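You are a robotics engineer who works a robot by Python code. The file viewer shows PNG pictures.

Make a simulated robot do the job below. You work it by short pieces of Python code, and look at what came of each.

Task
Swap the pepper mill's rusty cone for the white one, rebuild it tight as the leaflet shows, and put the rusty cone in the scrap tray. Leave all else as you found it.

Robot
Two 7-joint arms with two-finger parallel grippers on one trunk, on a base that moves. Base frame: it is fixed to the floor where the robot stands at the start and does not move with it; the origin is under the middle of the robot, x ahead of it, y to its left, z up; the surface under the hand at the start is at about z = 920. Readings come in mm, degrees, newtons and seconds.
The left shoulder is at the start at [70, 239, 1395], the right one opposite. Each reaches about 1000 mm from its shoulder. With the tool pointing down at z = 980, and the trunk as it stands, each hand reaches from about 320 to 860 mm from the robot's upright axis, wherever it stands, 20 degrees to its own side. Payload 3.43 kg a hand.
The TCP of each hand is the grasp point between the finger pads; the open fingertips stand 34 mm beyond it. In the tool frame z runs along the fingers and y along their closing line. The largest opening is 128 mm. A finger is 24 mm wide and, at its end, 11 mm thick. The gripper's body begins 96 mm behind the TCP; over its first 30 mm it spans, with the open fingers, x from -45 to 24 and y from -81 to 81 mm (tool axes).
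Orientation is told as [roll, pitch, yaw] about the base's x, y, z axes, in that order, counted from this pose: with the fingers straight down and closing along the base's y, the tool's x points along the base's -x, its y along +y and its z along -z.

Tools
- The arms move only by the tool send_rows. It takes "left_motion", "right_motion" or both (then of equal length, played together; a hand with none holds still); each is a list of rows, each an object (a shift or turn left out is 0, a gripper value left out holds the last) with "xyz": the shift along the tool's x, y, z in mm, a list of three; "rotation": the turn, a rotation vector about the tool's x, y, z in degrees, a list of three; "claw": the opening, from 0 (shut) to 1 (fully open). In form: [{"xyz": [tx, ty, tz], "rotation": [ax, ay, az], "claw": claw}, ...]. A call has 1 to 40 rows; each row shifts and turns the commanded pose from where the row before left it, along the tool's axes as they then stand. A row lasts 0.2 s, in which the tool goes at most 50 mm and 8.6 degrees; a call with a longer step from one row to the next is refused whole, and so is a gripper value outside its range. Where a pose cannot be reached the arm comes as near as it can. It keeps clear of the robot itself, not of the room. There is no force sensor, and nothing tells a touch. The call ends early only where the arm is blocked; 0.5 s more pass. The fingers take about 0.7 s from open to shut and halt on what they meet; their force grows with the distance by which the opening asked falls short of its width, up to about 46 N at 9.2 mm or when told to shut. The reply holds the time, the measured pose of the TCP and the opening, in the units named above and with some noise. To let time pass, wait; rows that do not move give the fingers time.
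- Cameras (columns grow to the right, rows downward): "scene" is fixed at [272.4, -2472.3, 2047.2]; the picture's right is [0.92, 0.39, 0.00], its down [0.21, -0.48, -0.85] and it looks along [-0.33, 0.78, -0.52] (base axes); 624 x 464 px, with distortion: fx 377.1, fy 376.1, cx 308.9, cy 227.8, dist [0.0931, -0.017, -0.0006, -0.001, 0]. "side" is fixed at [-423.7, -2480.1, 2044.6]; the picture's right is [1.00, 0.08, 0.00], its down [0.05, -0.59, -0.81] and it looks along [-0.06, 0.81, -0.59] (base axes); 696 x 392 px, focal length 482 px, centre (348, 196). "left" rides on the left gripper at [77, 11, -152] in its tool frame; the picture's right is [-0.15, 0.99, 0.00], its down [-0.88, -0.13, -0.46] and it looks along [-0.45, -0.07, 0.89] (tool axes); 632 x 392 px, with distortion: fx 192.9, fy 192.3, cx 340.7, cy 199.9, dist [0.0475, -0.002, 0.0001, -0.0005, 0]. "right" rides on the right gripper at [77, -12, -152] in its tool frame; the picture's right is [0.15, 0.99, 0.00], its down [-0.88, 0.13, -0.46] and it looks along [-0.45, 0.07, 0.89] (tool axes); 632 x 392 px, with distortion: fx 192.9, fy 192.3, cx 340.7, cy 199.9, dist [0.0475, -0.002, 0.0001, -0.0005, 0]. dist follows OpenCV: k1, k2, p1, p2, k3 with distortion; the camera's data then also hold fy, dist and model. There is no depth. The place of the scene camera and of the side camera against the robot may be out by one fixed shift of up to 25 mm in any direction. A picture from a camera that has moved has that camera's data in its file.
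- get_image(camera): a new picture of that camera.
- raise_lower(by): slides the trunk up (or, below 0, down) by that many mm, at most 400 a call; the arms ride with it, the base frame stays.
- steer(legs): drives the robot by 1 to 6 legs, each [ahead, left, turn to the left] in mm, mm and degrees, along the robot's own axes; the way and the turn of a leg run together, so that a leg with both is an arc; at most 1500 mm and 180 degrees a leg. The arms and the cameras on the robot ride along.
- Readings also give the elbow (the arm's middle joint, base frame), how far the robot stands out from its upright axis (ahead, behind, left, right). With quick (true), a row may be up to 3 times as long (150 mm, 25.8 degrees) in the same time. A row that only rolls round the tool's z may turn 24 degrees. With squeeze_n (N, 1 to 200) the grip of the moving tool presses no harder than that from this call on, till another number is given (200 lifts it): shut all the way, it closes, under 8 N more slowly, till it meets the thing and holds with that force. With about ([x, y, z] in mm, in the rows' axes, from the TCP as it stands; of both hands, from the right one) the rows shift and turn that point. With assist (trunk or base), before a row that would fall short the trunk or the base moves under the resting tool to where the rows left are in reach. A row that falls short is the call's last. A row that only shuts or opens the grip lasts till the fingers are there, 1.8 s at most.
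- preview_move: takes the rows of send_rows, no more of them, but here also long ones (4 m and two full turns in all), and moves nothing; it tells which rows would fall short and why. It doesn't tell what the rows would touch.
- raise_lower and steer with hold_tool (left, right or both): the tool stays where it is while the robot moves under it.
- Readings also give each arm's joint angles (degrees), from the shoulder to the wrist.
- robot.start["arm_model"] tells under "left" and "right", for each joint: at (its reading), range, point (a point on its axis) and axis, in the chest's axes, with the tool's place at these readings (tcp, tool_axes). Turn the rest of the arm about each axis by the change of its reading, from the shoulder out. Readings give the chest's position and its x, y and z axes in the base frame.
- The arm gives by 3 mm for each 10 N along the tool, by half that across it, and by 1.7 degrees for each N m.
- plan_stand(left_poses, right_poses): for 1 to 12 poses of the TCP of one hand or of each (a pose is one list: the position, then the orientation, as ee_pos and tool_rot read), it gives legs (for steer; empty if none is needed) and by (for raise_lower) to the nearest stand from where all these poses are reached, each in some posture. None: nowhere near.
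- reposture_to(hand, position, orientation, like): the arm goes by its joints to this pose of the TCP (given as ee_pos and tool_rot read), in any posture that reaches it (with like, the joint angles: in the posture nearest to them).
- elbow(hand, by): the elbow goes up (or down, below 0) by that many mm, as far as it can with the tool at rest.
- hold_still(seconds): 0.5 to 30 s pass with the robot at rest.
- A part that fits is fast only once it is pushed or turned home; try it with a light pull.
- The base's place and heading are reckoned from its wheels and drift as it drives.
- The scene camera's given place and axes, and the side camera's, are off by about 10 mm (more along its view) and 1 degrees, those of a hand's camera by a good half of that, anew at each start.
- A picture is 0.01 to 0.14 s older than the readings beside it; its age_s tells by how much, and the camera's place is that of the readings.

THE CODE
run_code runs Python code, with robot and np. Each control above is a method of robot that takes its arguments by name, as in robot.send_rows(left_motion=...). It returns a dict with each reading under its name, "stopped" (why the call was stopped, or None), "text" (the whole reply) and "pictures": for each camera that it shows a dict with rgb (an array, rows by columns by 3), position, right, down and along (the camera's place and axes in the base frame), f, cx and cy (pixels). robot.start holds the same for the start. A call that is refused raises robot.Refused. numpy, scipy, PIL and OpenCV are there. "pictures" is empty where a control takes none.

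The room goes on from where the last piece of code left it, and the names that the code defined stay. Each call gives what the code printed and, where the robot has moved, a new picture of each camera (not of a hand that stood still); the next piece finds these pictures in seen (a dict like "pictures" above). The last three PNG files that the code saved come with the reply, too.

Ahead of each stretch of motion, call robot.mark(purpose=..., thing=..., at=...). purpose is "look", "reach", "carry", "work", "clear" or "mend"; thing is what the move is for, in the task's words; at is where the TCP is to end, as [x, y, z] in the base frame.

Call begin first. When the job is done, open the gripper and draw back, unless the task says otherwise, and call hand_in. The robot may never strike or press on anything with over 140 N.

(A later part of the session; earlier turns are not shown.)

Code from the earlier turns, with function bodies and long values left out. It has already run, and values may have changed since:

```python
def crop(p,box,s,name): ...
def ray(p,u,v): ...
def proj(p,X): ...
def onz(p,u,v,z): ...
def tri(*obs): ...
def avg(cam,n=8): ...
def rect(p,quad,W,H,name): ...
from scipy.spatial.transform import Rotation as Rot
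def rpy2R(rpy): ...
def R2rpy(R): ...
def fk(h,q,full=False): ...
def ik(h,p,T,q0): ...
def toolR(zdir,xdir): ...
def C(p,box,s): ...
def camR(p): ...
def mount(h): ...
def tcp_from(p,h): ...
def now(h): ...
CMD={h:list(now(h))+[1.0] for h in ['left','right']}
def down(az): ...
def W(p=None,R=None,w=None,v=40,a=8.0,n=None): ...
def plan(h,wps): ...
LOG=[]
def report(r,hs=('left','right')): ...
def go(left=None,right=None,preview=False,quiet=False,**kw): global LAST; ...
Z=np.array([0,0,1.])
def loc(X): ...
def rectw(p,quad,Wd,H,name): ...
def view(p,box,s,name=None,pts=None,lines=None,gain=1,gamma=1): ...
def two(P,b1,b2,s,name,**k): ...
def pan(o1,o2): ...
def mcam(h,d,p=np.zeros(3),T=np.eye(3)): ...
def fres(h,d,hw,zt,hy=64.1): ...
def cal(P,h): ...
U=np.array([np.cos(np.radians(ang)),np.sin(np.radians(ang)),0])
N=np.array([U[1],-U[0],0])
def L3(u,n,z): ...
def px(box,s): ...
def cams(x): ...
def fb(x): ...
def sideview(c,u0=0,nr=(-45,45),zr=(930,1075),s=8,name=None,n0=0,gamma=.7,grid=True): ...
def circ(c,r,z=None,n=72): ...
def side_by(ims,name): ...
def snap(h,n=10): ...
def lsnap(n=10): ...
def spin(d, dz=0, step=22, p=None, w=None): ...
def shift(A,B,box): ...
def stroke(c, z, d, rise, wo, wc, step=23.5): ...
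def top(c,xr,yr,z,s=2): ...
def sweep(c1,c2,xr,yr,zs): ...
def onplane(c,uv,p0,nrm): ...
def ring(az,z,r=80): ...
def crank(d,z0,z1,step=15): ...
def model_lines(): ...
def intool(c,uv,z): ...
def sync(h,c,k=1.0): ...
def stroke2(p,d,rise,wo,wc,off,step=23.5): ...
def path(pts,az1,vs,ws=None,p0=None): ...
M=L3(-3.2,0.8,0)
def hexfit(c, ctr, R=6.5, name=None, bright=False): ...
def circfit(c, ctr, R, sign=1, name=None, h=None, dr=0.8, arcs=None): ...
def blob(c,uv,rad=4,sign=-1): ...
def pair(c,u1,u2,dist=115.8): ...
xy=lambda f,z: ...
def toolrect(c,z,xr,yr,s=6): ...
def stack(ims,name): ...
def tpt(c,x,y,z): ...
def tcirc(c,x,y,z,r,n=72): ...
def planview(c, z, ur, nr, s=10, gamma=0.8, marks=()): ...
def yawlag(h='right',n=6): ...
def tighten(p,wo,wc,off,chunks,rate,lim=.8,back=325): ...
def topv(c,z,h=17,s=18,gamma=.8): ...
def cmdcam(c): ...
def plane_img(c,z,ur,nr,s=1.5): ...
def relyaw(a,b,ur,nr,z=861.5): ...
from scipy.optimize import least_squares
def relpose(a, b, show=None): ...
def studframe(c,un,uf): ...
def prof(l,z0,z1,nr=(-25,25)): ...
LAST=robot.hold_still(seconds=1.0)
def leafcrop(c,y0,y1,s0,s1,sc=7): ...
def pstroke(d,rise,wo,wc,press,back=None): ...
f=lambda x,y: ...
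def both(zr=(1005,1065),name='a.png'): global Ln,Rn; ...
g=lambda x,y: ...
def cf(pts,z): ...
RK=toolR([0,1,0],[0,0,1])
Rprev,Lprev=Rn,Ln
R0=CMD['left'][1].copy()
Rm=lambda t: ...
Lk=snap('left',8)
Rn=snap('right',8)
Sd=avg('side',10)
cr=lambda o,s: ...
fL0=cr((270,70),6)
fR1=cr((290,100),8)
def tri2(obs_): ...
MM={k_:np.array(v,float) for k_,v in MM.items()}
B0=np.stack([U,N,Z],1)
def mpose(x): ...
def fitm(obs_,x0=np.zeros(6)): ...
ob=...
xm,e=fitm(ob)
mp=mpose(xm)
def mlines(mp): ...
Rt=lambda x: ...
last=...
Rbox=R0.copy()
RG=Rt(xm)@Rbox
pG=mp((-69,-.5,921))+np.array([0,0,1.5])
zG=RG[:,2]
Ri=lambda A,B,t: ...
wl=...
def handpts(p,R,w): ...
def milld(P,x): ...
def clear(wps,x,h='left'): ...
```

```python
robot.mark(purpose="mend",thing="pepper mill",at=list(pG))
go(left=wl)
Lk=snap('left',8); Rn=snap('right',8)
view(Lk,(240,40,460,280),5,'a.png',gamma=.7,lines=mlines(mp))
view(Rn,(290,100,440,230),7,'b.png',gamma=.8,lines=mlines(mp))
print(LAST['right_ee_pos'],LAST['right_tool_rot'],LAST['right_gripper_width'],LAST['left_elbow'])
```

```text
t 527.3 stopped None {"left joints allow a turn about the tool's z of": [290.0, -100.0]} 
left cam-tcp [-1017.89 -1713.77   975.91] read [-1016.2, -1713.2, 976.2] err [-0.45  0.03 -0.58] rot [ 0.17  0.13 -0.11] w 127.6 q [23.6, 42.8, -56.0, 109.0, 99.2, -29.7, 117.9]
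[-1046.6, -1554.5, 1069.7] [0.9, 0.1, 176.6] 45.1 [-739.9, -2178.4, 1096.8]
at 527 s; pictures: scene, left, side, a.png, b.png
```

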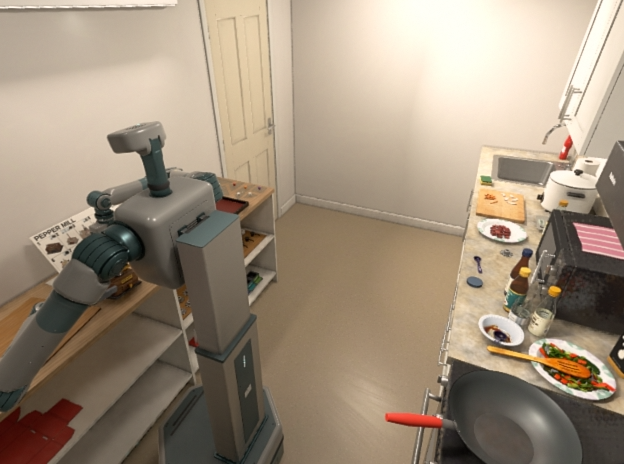

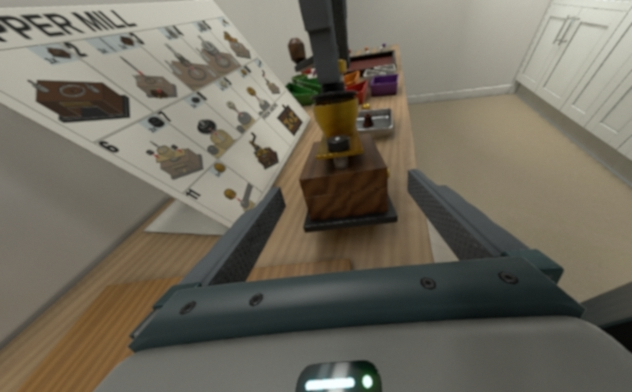

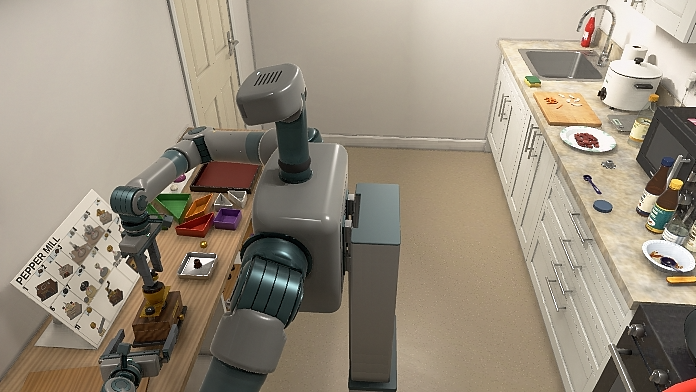

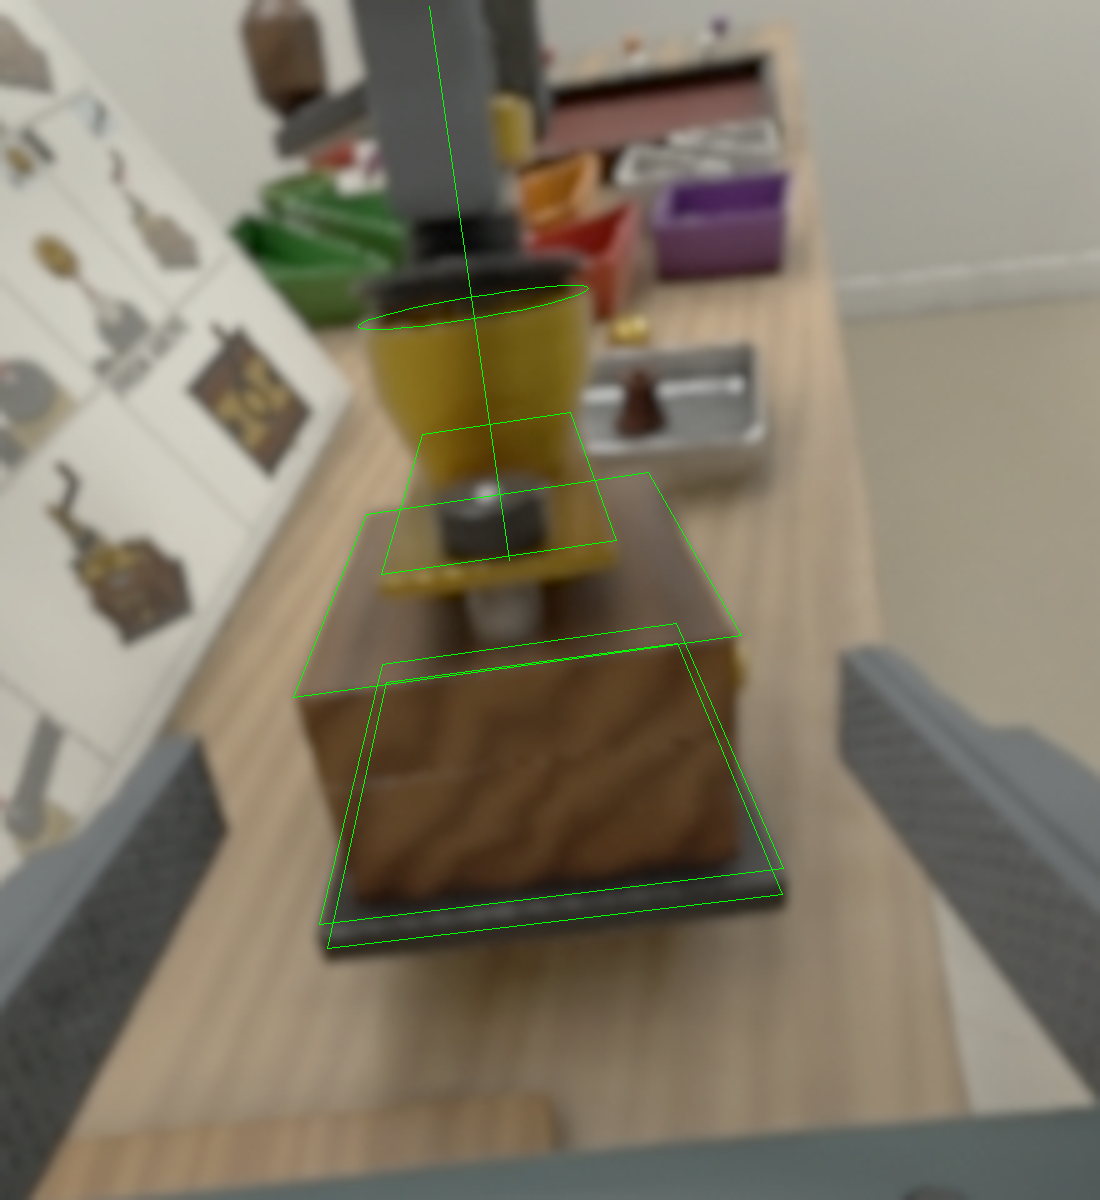

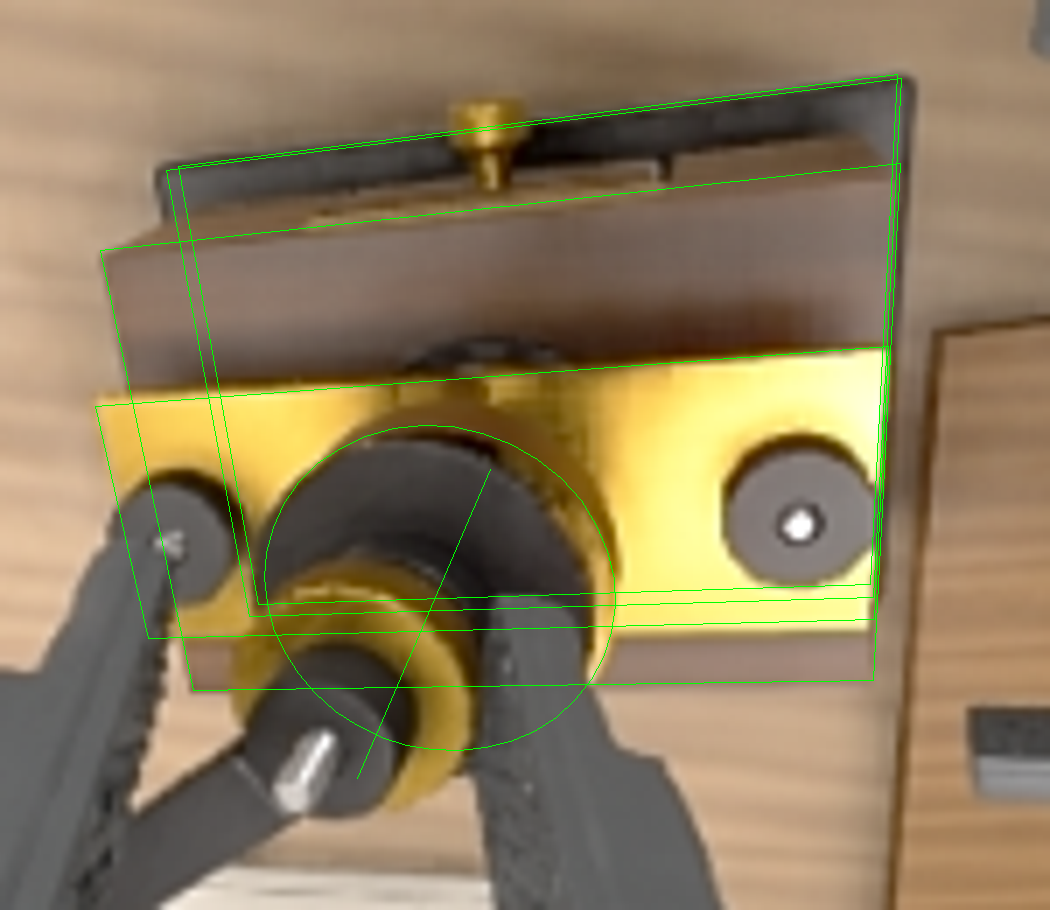

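```python
pG=mp((-68,-.8,920.5))
go(left=[W(pG-zG*14,v=24),W(pG,v=14,w=122),W(w=80),W()])
Lk=snap('left',8); Rn=snap('right',8)
view(Lk,(240,0,460,280),4,'a.png',gamma=.7,lines=mlines(mp))
view(Rn,(290,100,440,230),7,'b.png',gamma=.8,lines=mlines(mp))
print(LAST['right_ee_pos'],LAST['right_tool_rot'],LAST['right_gripper_width'],LAST['left_elbow'])
```

```text
t 529.2 stopped None {"left joints allow a turn about the tool's z of": [290.0, -100.0]} 
left cam-tcp [-1030.84 -1655.46   953.56] read [-1032.3, -1655.6, 953.0] err [-0.1   0.36 -0.54] rot [ 0.14 -0.2  -0.18] w 100.2 q [25.8, 35.3, -59.5, 103.7, 92.8, -28.2, 122.1]
[-1046.6, -1554.4, 1069.7] [0.9, 0.1, 176.6] 45.1 [-764.7, -2130.5, 1072.3]
at 529 s; pictures: scene, left, side, a.png, b.png
```

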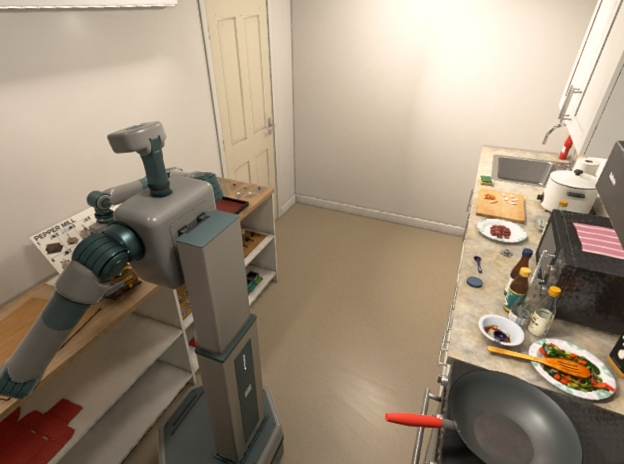

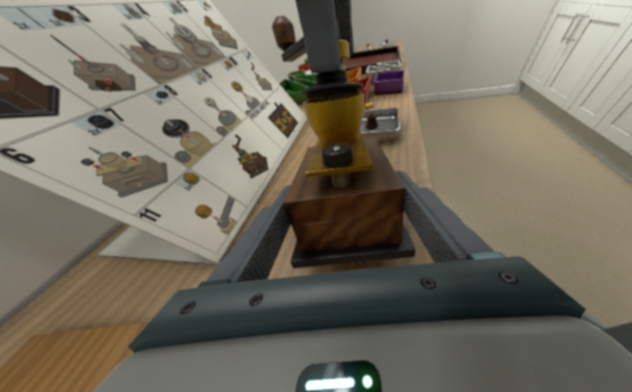

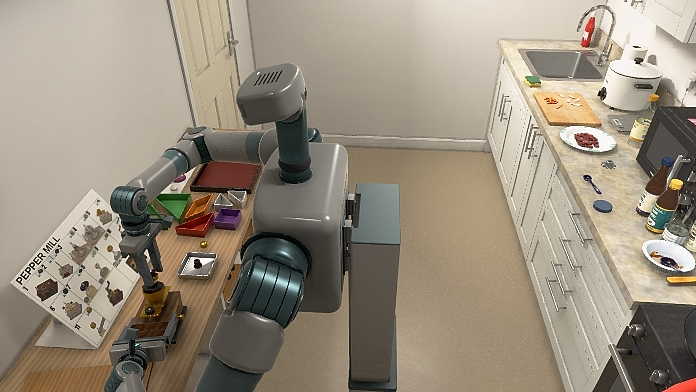

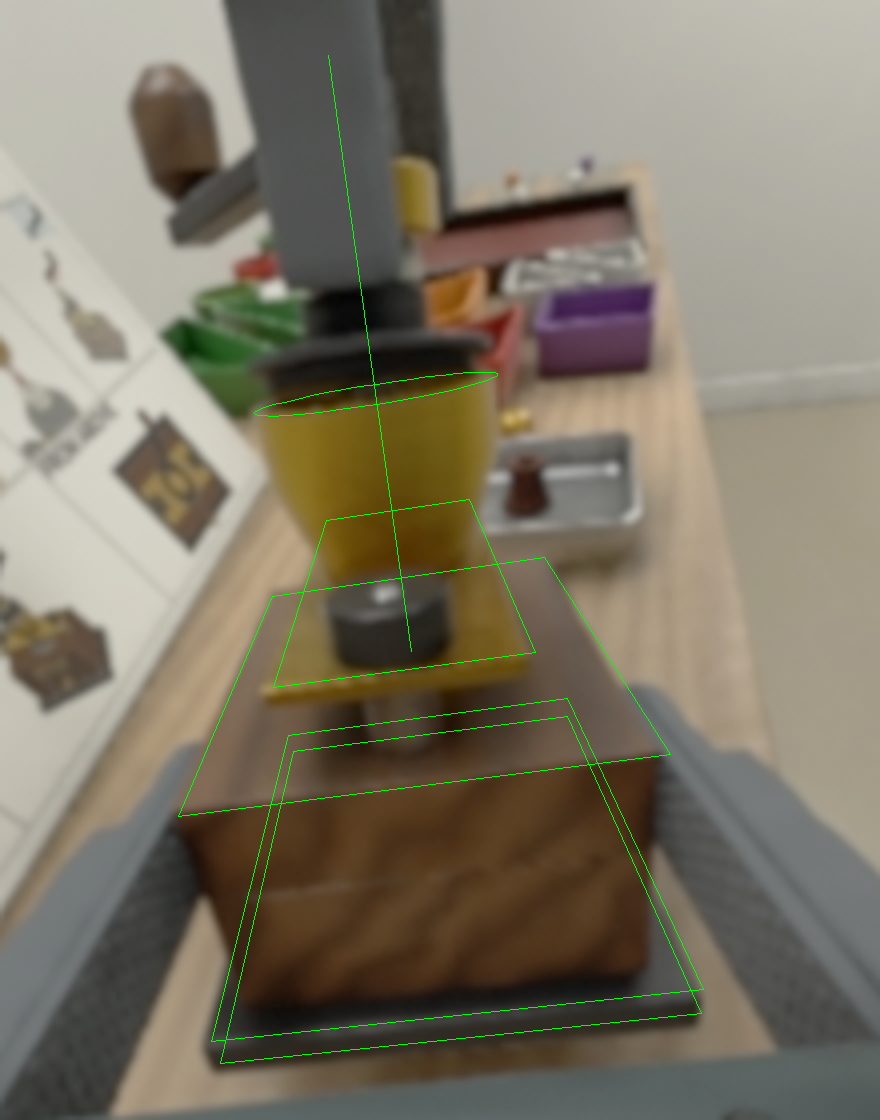

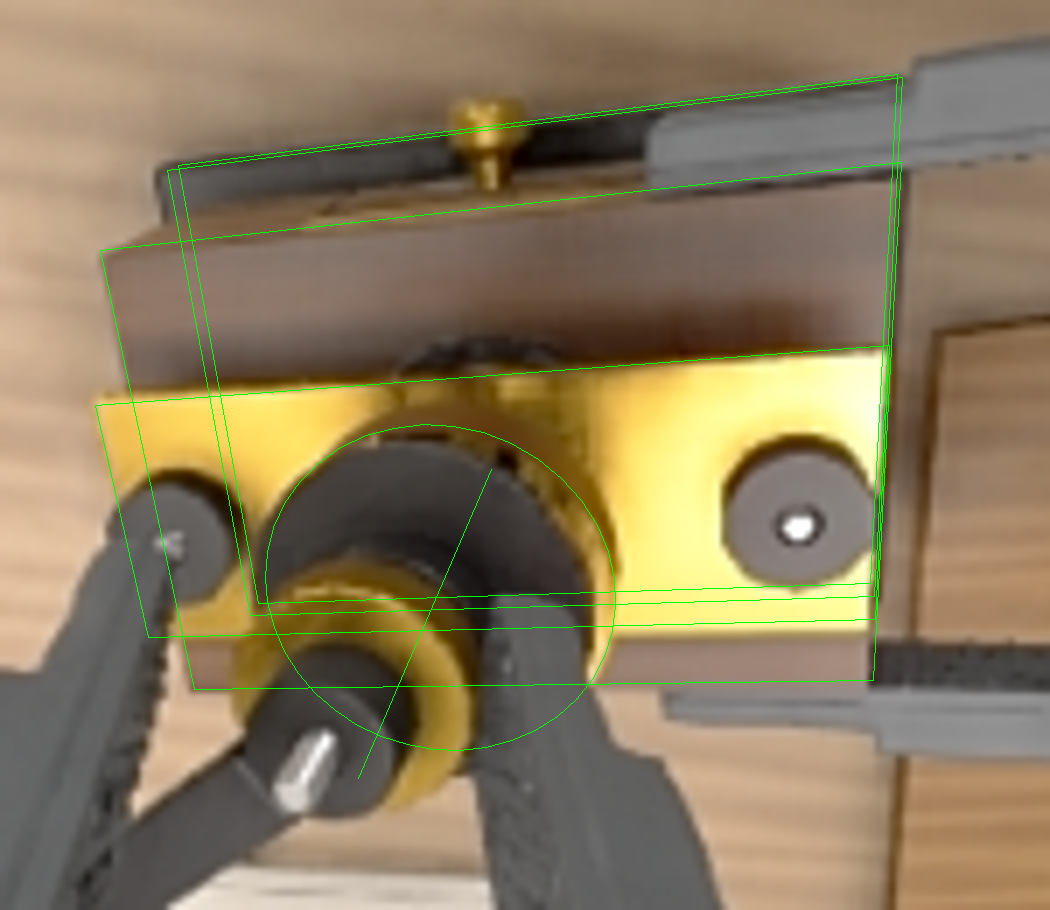

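```python
e0=mp((81,0,864)); n_=Rt(xm)@N; psi0=np.degrees(np.arctan2(n_[1],n_[0]))-np.degrees(np.arctan2(N[1],N[0])); th0=np.degrees(np.arcsin(-(Rt(xm)@U)[2]))
Rp=lambda th,psi:Rot.from_euler('z',psi,degrees=True).as_matrix()@Rot.from_rotvec(-N*np.radians(th)).as_matrix()
print(e0,psi0,th0,Rp(th0,psi0)@U,Rt(xm)@U)
pG0,RG0=CMD['left'][0].copy(),CMD['left'][1].copy()
def lpose(e,th,psi,up=0,**k):
    Dl=Rp(th,psi)@Rp(th0,psi0).T
    return W(e+Dl@(pG0-e0)+Z*up,Dl@RG0,**k)
pr=CMD['right'][0].copy()
go(left=[lpose(e0,th0+1.5,psi0,3,n=4),W(n=4)],right=[W(n=3),W(pr+[0,-3,0],w=56,n=5)])
Lk=snap('left',8); Rn=snap('right',8)
view(Lk,(240,0,460,280),4,'a.png',gamma=.7,lines=mlines(mp))
view(Rn,(290,100,440,230),7,'b.png',gamma=.8,lines=mlines(mp))
```

```text
[-1058.85 -1527.95   863.25] -12.781113491786906 13.98764950941191 [-0.21  0.95 -0.24] [-0.21  0.95 -0.24]
t 531.8 stopped None {"left joints allow a turn about the tool's z of": [300.0, -40.0], "right joints allow a turn about the tool's z of": [90.0, -260.0]} 
left cam-tcp [-1031.89 -1653.47   954.98] read [-1031.4, -1653.4, 955.2] err [-0.63 -0.01 -5.52] rot [ 0.22 -0.31 -0.3 ] w 100.1 q [27.0, 35.6, -60.6, 104.8, 89.3, -28.4, 126.5]
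right cam-tcp [-1046.42 -1551.31  1067.91] read [-1047.2, -1552.8, 1068.0] err [ 0.37 -0.27 -2.89] rot [-0.07  0.07 -0.43] w 56.0 q [71.8, 33.6, -81.3, 117.0, 75.6, -95.3, 86.9]
at 532 s; pictures: scene, right, side, a.png, b.png
```

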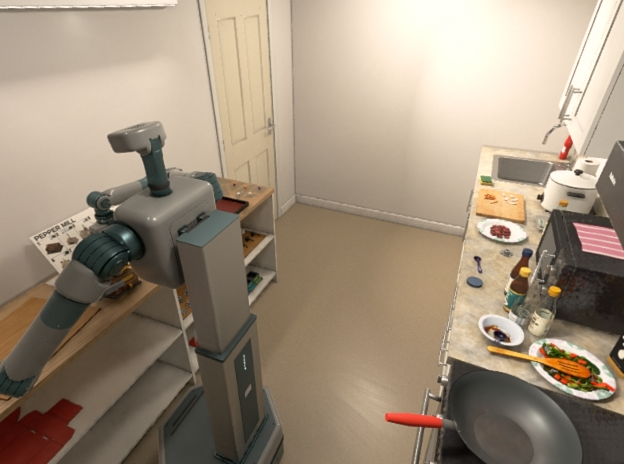

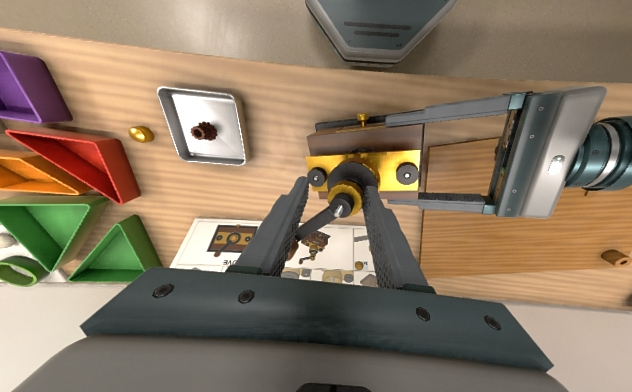

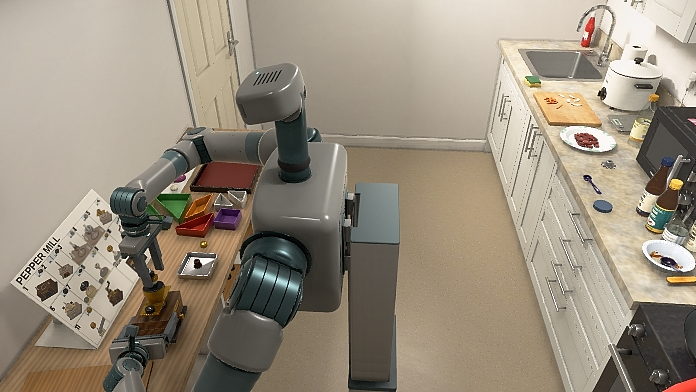

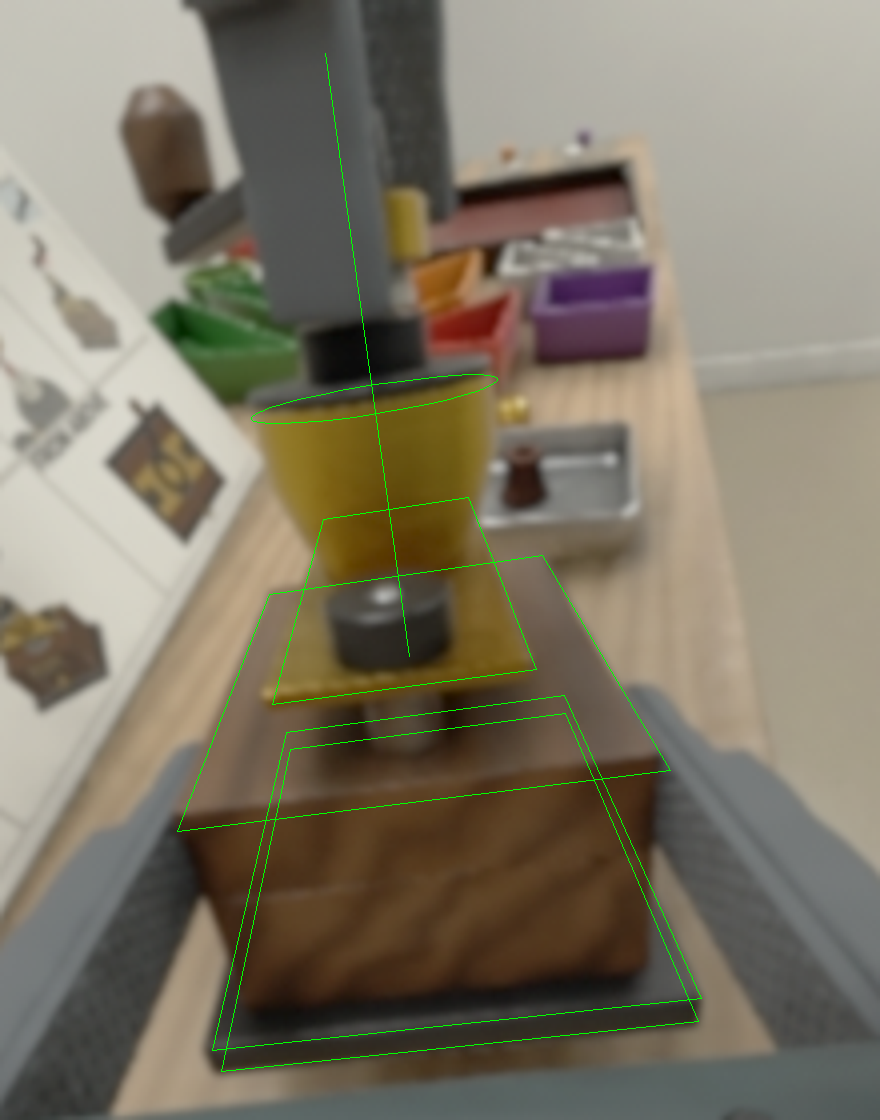

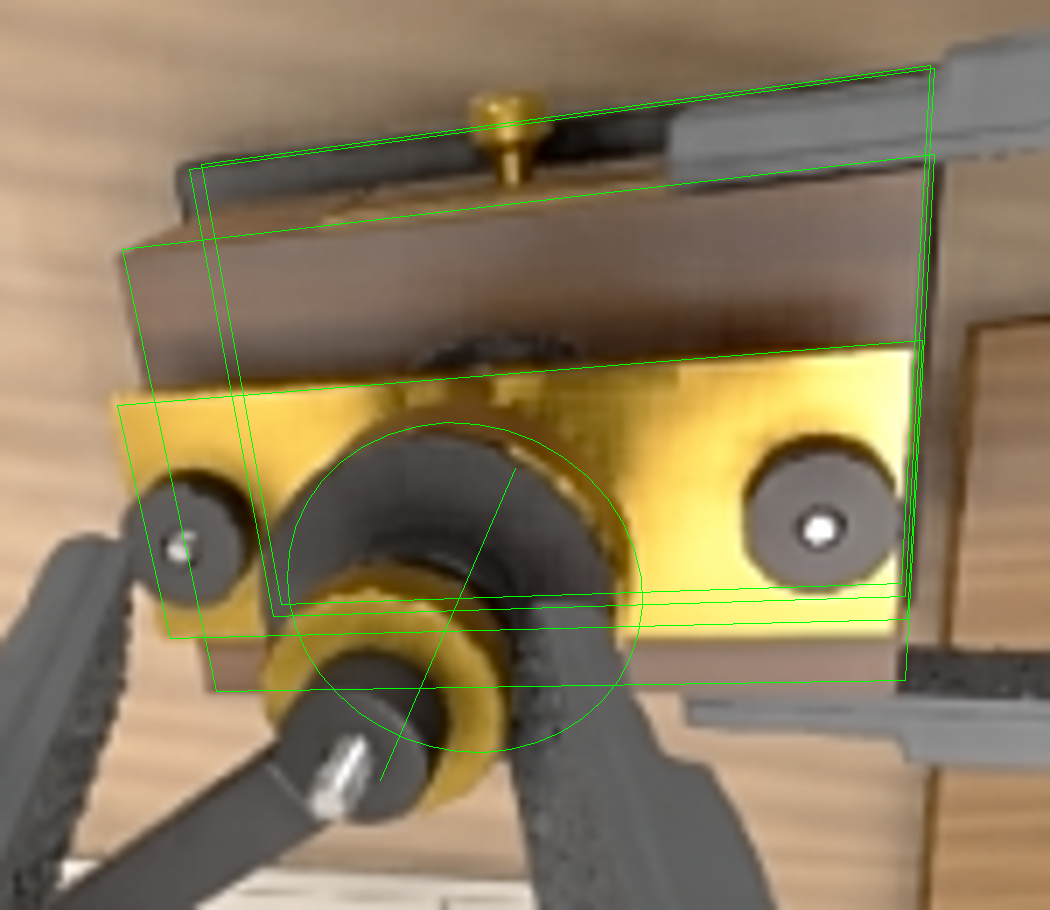

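```python
e1=L3(81,0,e0[2]); ei=lambda t:e0+(e1-e0)*t
pr=CMD['right'][0].copy()
wl=[W(n=3),lpose(ei(.05),9,psi0*.95,4.5,n=4),lpose(ei(.15),3.5,psi0*.85,5,n=5),lpose(ei(.55),2.5,psi0*.45,5,n=5),lpose(ei(1),2,0,5,n=6),W(n=2)]
wr=[W(pr+Z*46,w=60,n=3)]
go(left=wl,right=wr,preview=True)
robot.mark(purpose="mend",thing="pepper mill",at=list(lpose(e1,0,0)['p']))
go(left=wl,right=wr)
Lk=snap('left',8); Rn=snap('right',8)
mp0=mpose(np.zeros(6))
view(Lk,(240,0,460,280),4,'a.png',gamma=.7,lines=mlines(mp0))
view(Rn,(280,110,410,230),8,'b.png',gamma=.8,lines=mlines(mp0))
```

```text
25 every row is in reach
t 537.0 stopped None {"left joints allow a turn about the tool's z of": [270.0, -120.0], "right joints allow a turn about the tool's z of": [80.0, -260.0]} 
left cam-tcp [-1018.03 -1614.18   923.27] read [-1017.9, -1613.9, 922.9] err [-0.81 -3.64 -6.65] rot [-0.55 -0.71 -0.13] w 100.2 q [12.5, 27.1, -54.6, 100.0, 102.4, -13.5, 101.7]
right cam-tcp [-1045.23 -1552.8   1113.2 ] read [-1046.3, -1551.6, 1113.7] err [ 1.56 -1.77 -3.6 ] rot [ 0.   -0.07 -0.37] w 60.1 q [75.4, 33.5, -78.6, 118.4, 80.6, -98.5, 88.2]
at 537 s; pictures: scene, right, left, side, a.png, b.png
```

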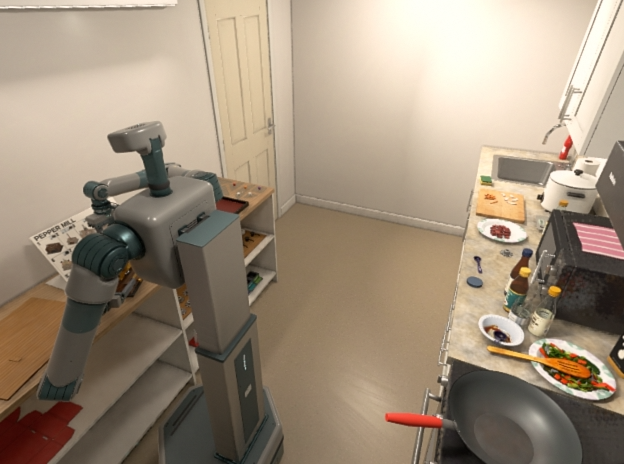

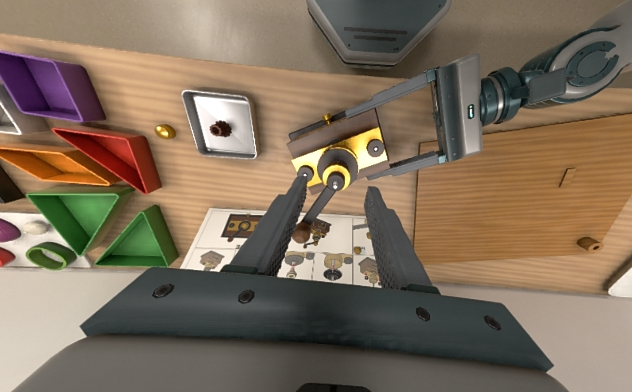

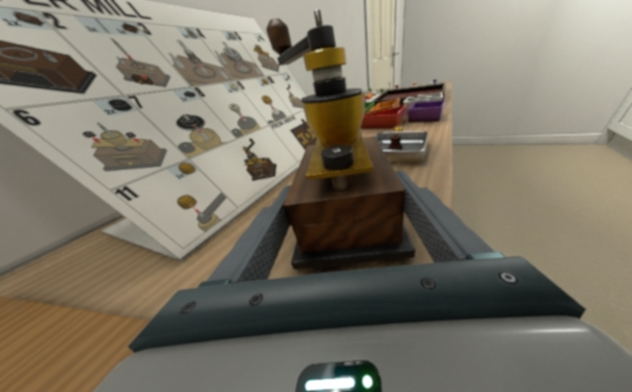

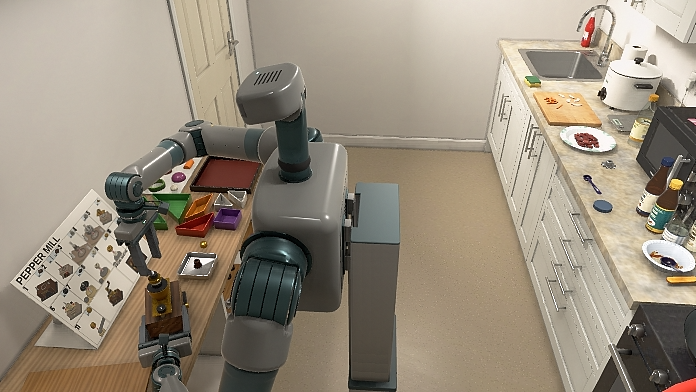

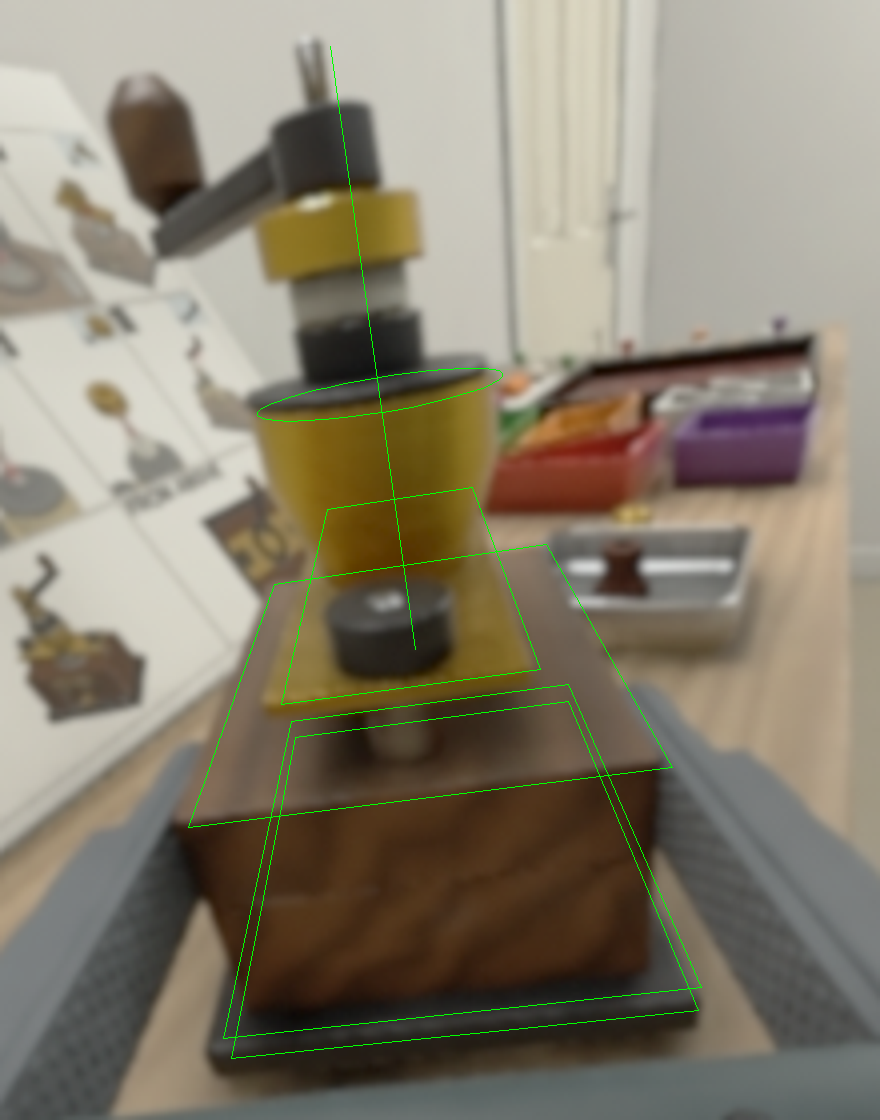

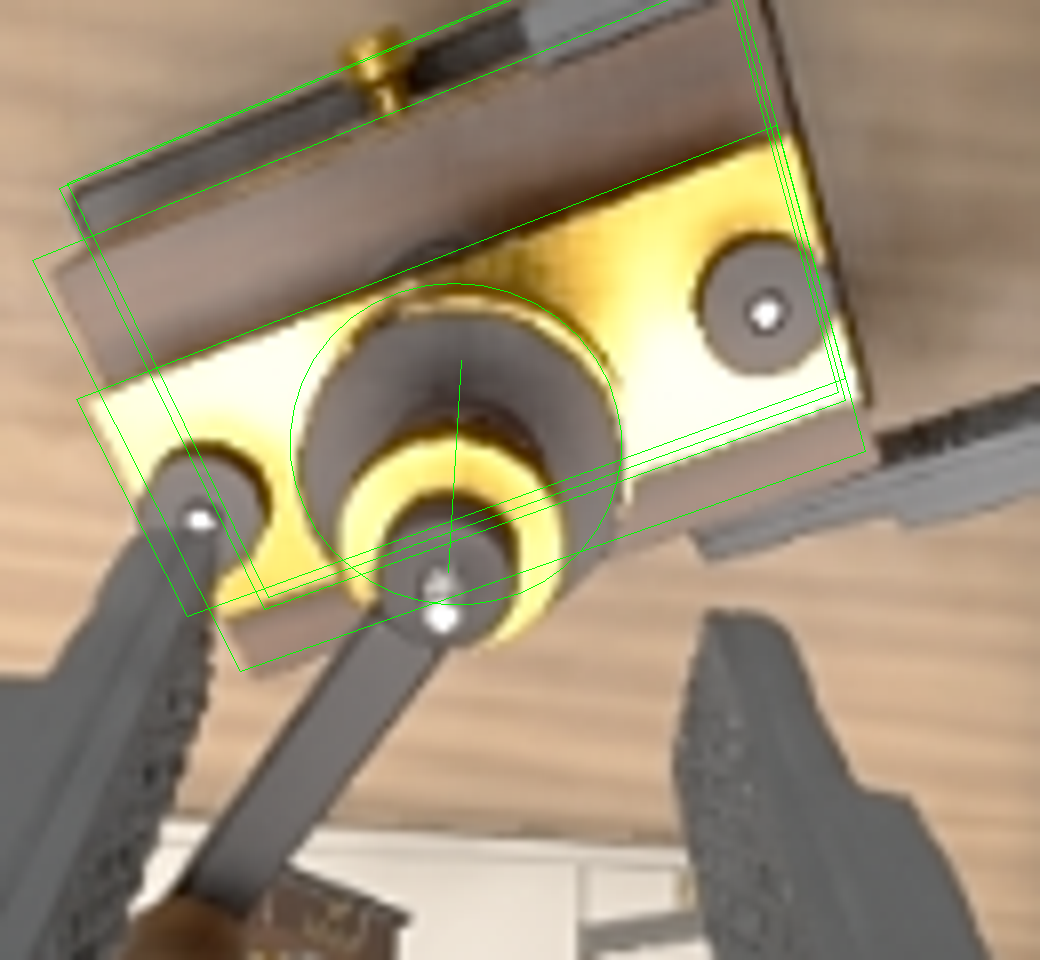

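```python
go(left=[lpose(e1-U*2.5,0,0,0,n=4),W()])
Lk=snap('left',10); Rn=snap('right',10)
view(Lk,(255,0,405,200),6,'a.png',gamma=.7)
view(Rn,(280,100,400,250),8,'b.png',gamma=.8)
view(Lprev,(255,0,405,200),6,'c.png',gamma=.7)
```

```text
t 538.2 stopped None {"left joints allow a turn about the tool's z of": [260.0, -120.0]} 
left cam-tcp [-1018.54 -1613.59   921.86] read [-1017.2, -1614.6, 920.8] err [-3.27  1.06  2.1 ] rot [-0.43 -0.73 -0.31] w 99.7 q [8.7, 24.2, -48.4, 97.9, 107.8, -18.8, 92.9]
at 538 s; pictures: scene, side, a.png, b.png, c.png
```

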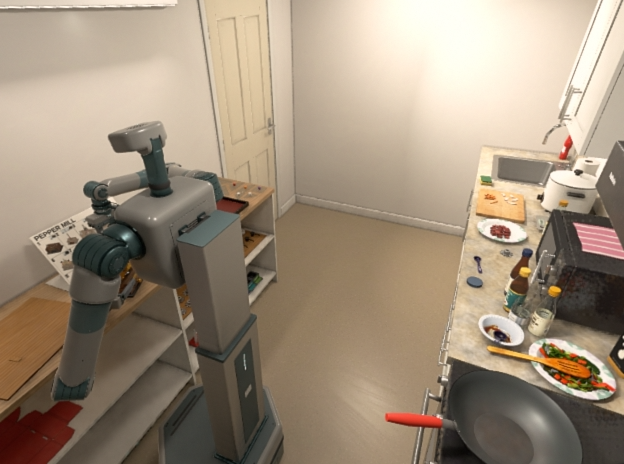

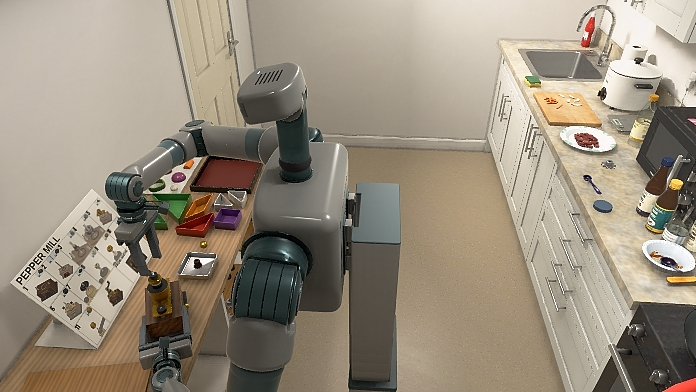

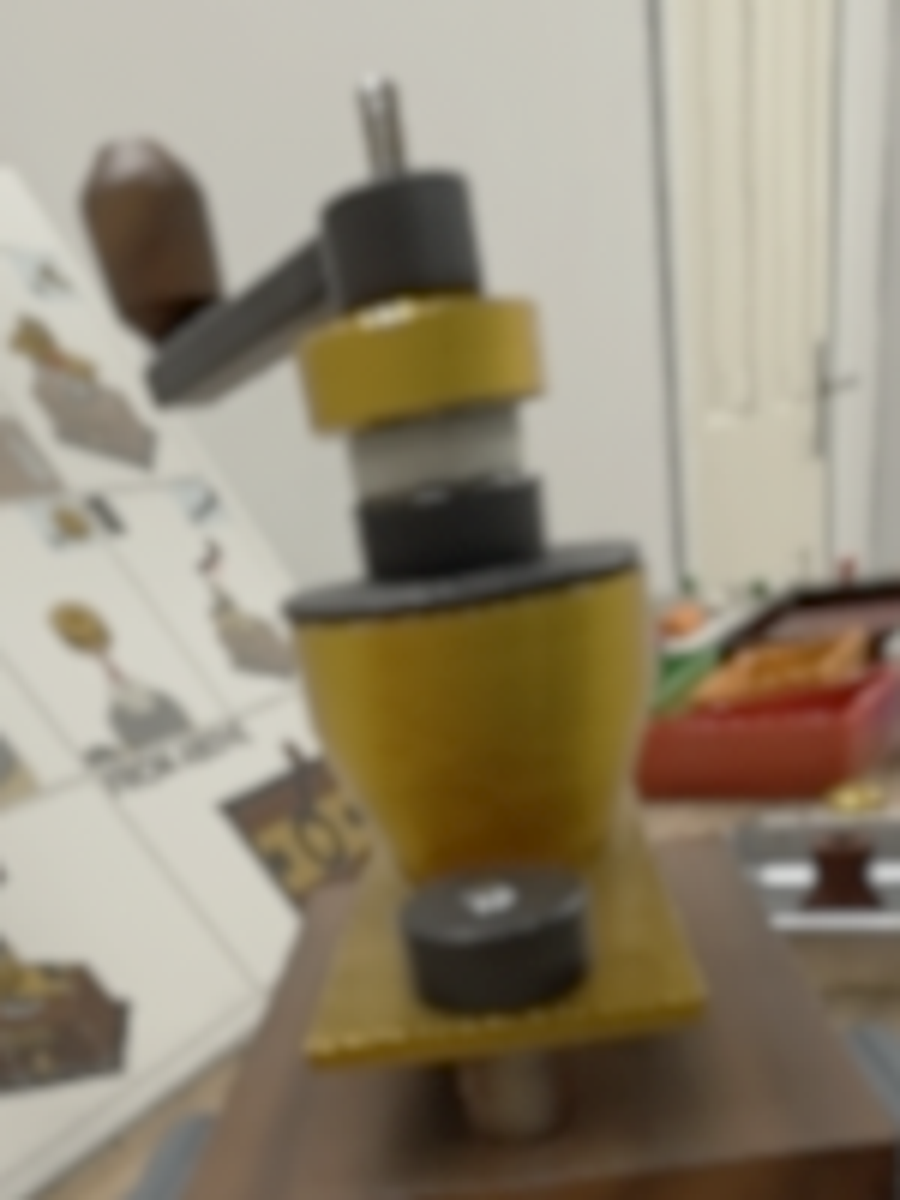

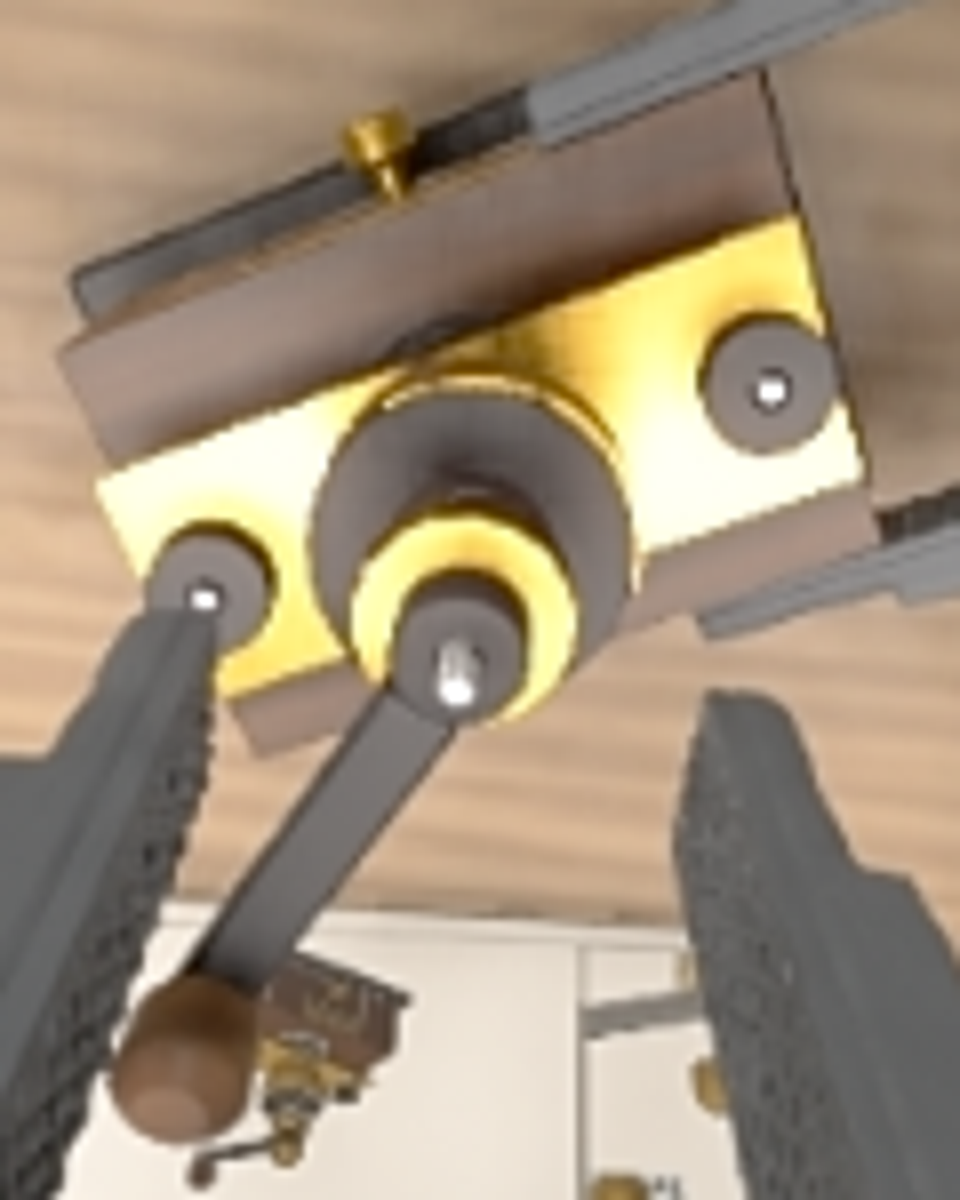

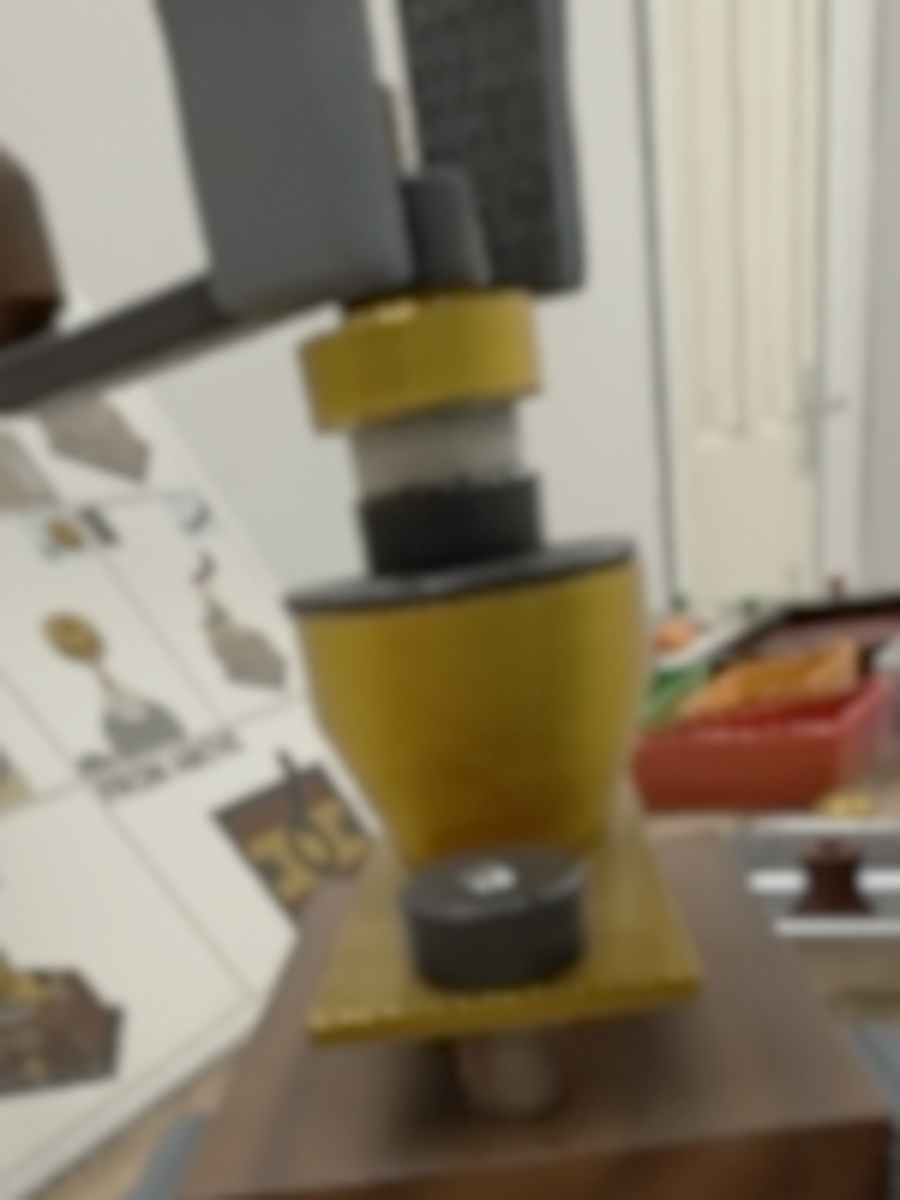

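```python
fR2=cr((280,100),8)
ob=[(Rn,k_,fR2(*p_)) for k_,p_ in {'b++':(55,352),'b-+':(758,68),'b--':(880,542),'b+-':(258,758),'p++':(95,482),'p-+':(795,212),'p--':(865,478),'s-':(770,390),'s+':(204,598),'f++':(72,275)}.items()]
xm2,e=fitm(ob); print(xm2,e)
s=least_squares(lambda x:np.concatenate([np.ravel(proj(c,mpose(np.r_[x[0],x[1],x[3],0,0,x[2]])(MM[k_])))-uv for c,k_,uv in ob]),np.zeros(4)); print(s.x,np.round(s.fun,1))
xm2=np.r_[s.x[0],s.x[1],0,0,0,s.x[2]]
st_=onz(Rn,*fR2(457,688),1054+s.x[3]); kn_=onz(Rn,*fR2(170,1100),1066+s.x[3]); print('stud',st_,loc(st_),'knob',kn_,np.linalg.norm((kn_-st_)[:2]),np.degrees(np.arctan2(*(kn_-st_)[1::-1])))
view(Lk,(270,70,440,280),6,'a.png',gamma=.7)
```

```text
[-0.76 -4.19 -0.03 -0.16  0.41  0.14] [-0.3 -0.4 -0.2 -0.5  0.1 -0.1 -0.3  0.  -0.1  0.2  0.2  1.  -0.1 -0.7
  0.1  0.2  0.2 -0.2  0.4  0.4]
[-0.24 -3.99  0.17 -0.17] [-0.3 -0.4 -0.2 -0.6  0.  -0.2 -0.2 -0.1 -0.1  0.3  0.3  1.1 -0.1 -0.7
  0.1  0.3  0.3 -0.   0.2  0.1]
stud [-1049.75 -1552.17  1053.83] [   0.73   -4.74 1053.83] knob [-1117.61 -1512.42  1065.83] 78.6470982108889 149.6390583664661
at 538 s; pictures: a.png
```

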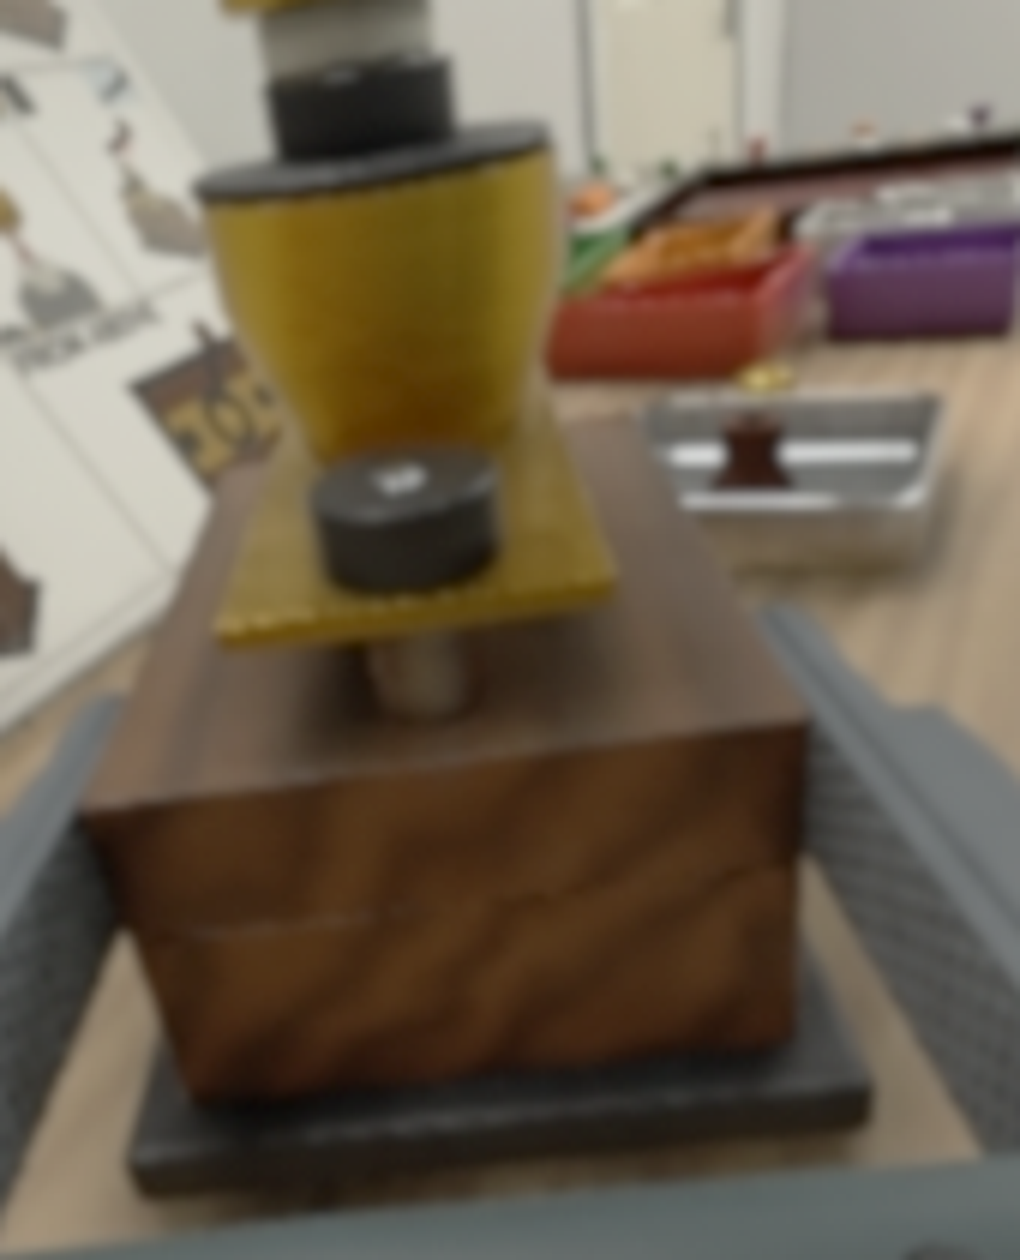

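```python
old={'b-+':(803,702),'b--':(90,790),'b++':(640,412),'p-+':(607,556),'p--':(222,600),'s-':(398,458),'f-+':(862,1055),'f--':(132,1130)}
new={'b-+':(808,722),'b--':(86,816),'b++':(643,412),'p-+':(613,578),'p--':(218,625),'s-':(399,478),'f-+':(870,1086),'f--':(131,1160)}
P3={k_:onplane(Lprev,fL0(*v),L3(*MM[k_]),U) for k_,v in old.items()}
def movecam(c,x):
    R=Rot.from_rotvec(np.radians(x[3:])).as_matrix(); return dict(c,position=np.array(c['position'])+x[:3],right=R@c['right'],down=R@c['down'],along=R@c['along'])
s=least_squares(lambda x:np.concatenate([np.ravel(proj(movecam(Lprev,x),P3[k_]))-fL0(*new[k_]) for k_ in new]+[x[3:]*.3]),np.zeros(6)); print(s.x,np.round(s.fun,1))
Lrel=dict(movecam(Lprev,s.x),rgb=Lk['rgb'])
side_by([sideview(Lprev,0,(-35,35),(985,1062),12),sideview(Lrel,0,(-35,35),(985,1062),12)],'a.png')
```

```text
[-1.93  5.19  2.31 -0.56 -0.03  0.02] [ 0.8  0.7 -0.3  0.2  0.   0.6 -0.2  0.2 -0.1 -0.  -0.3 -0.1  0.3 -1.
 -0.2 -0.5 -0.2 -0.   0. ]
at 538 s; pictures: a.png
```

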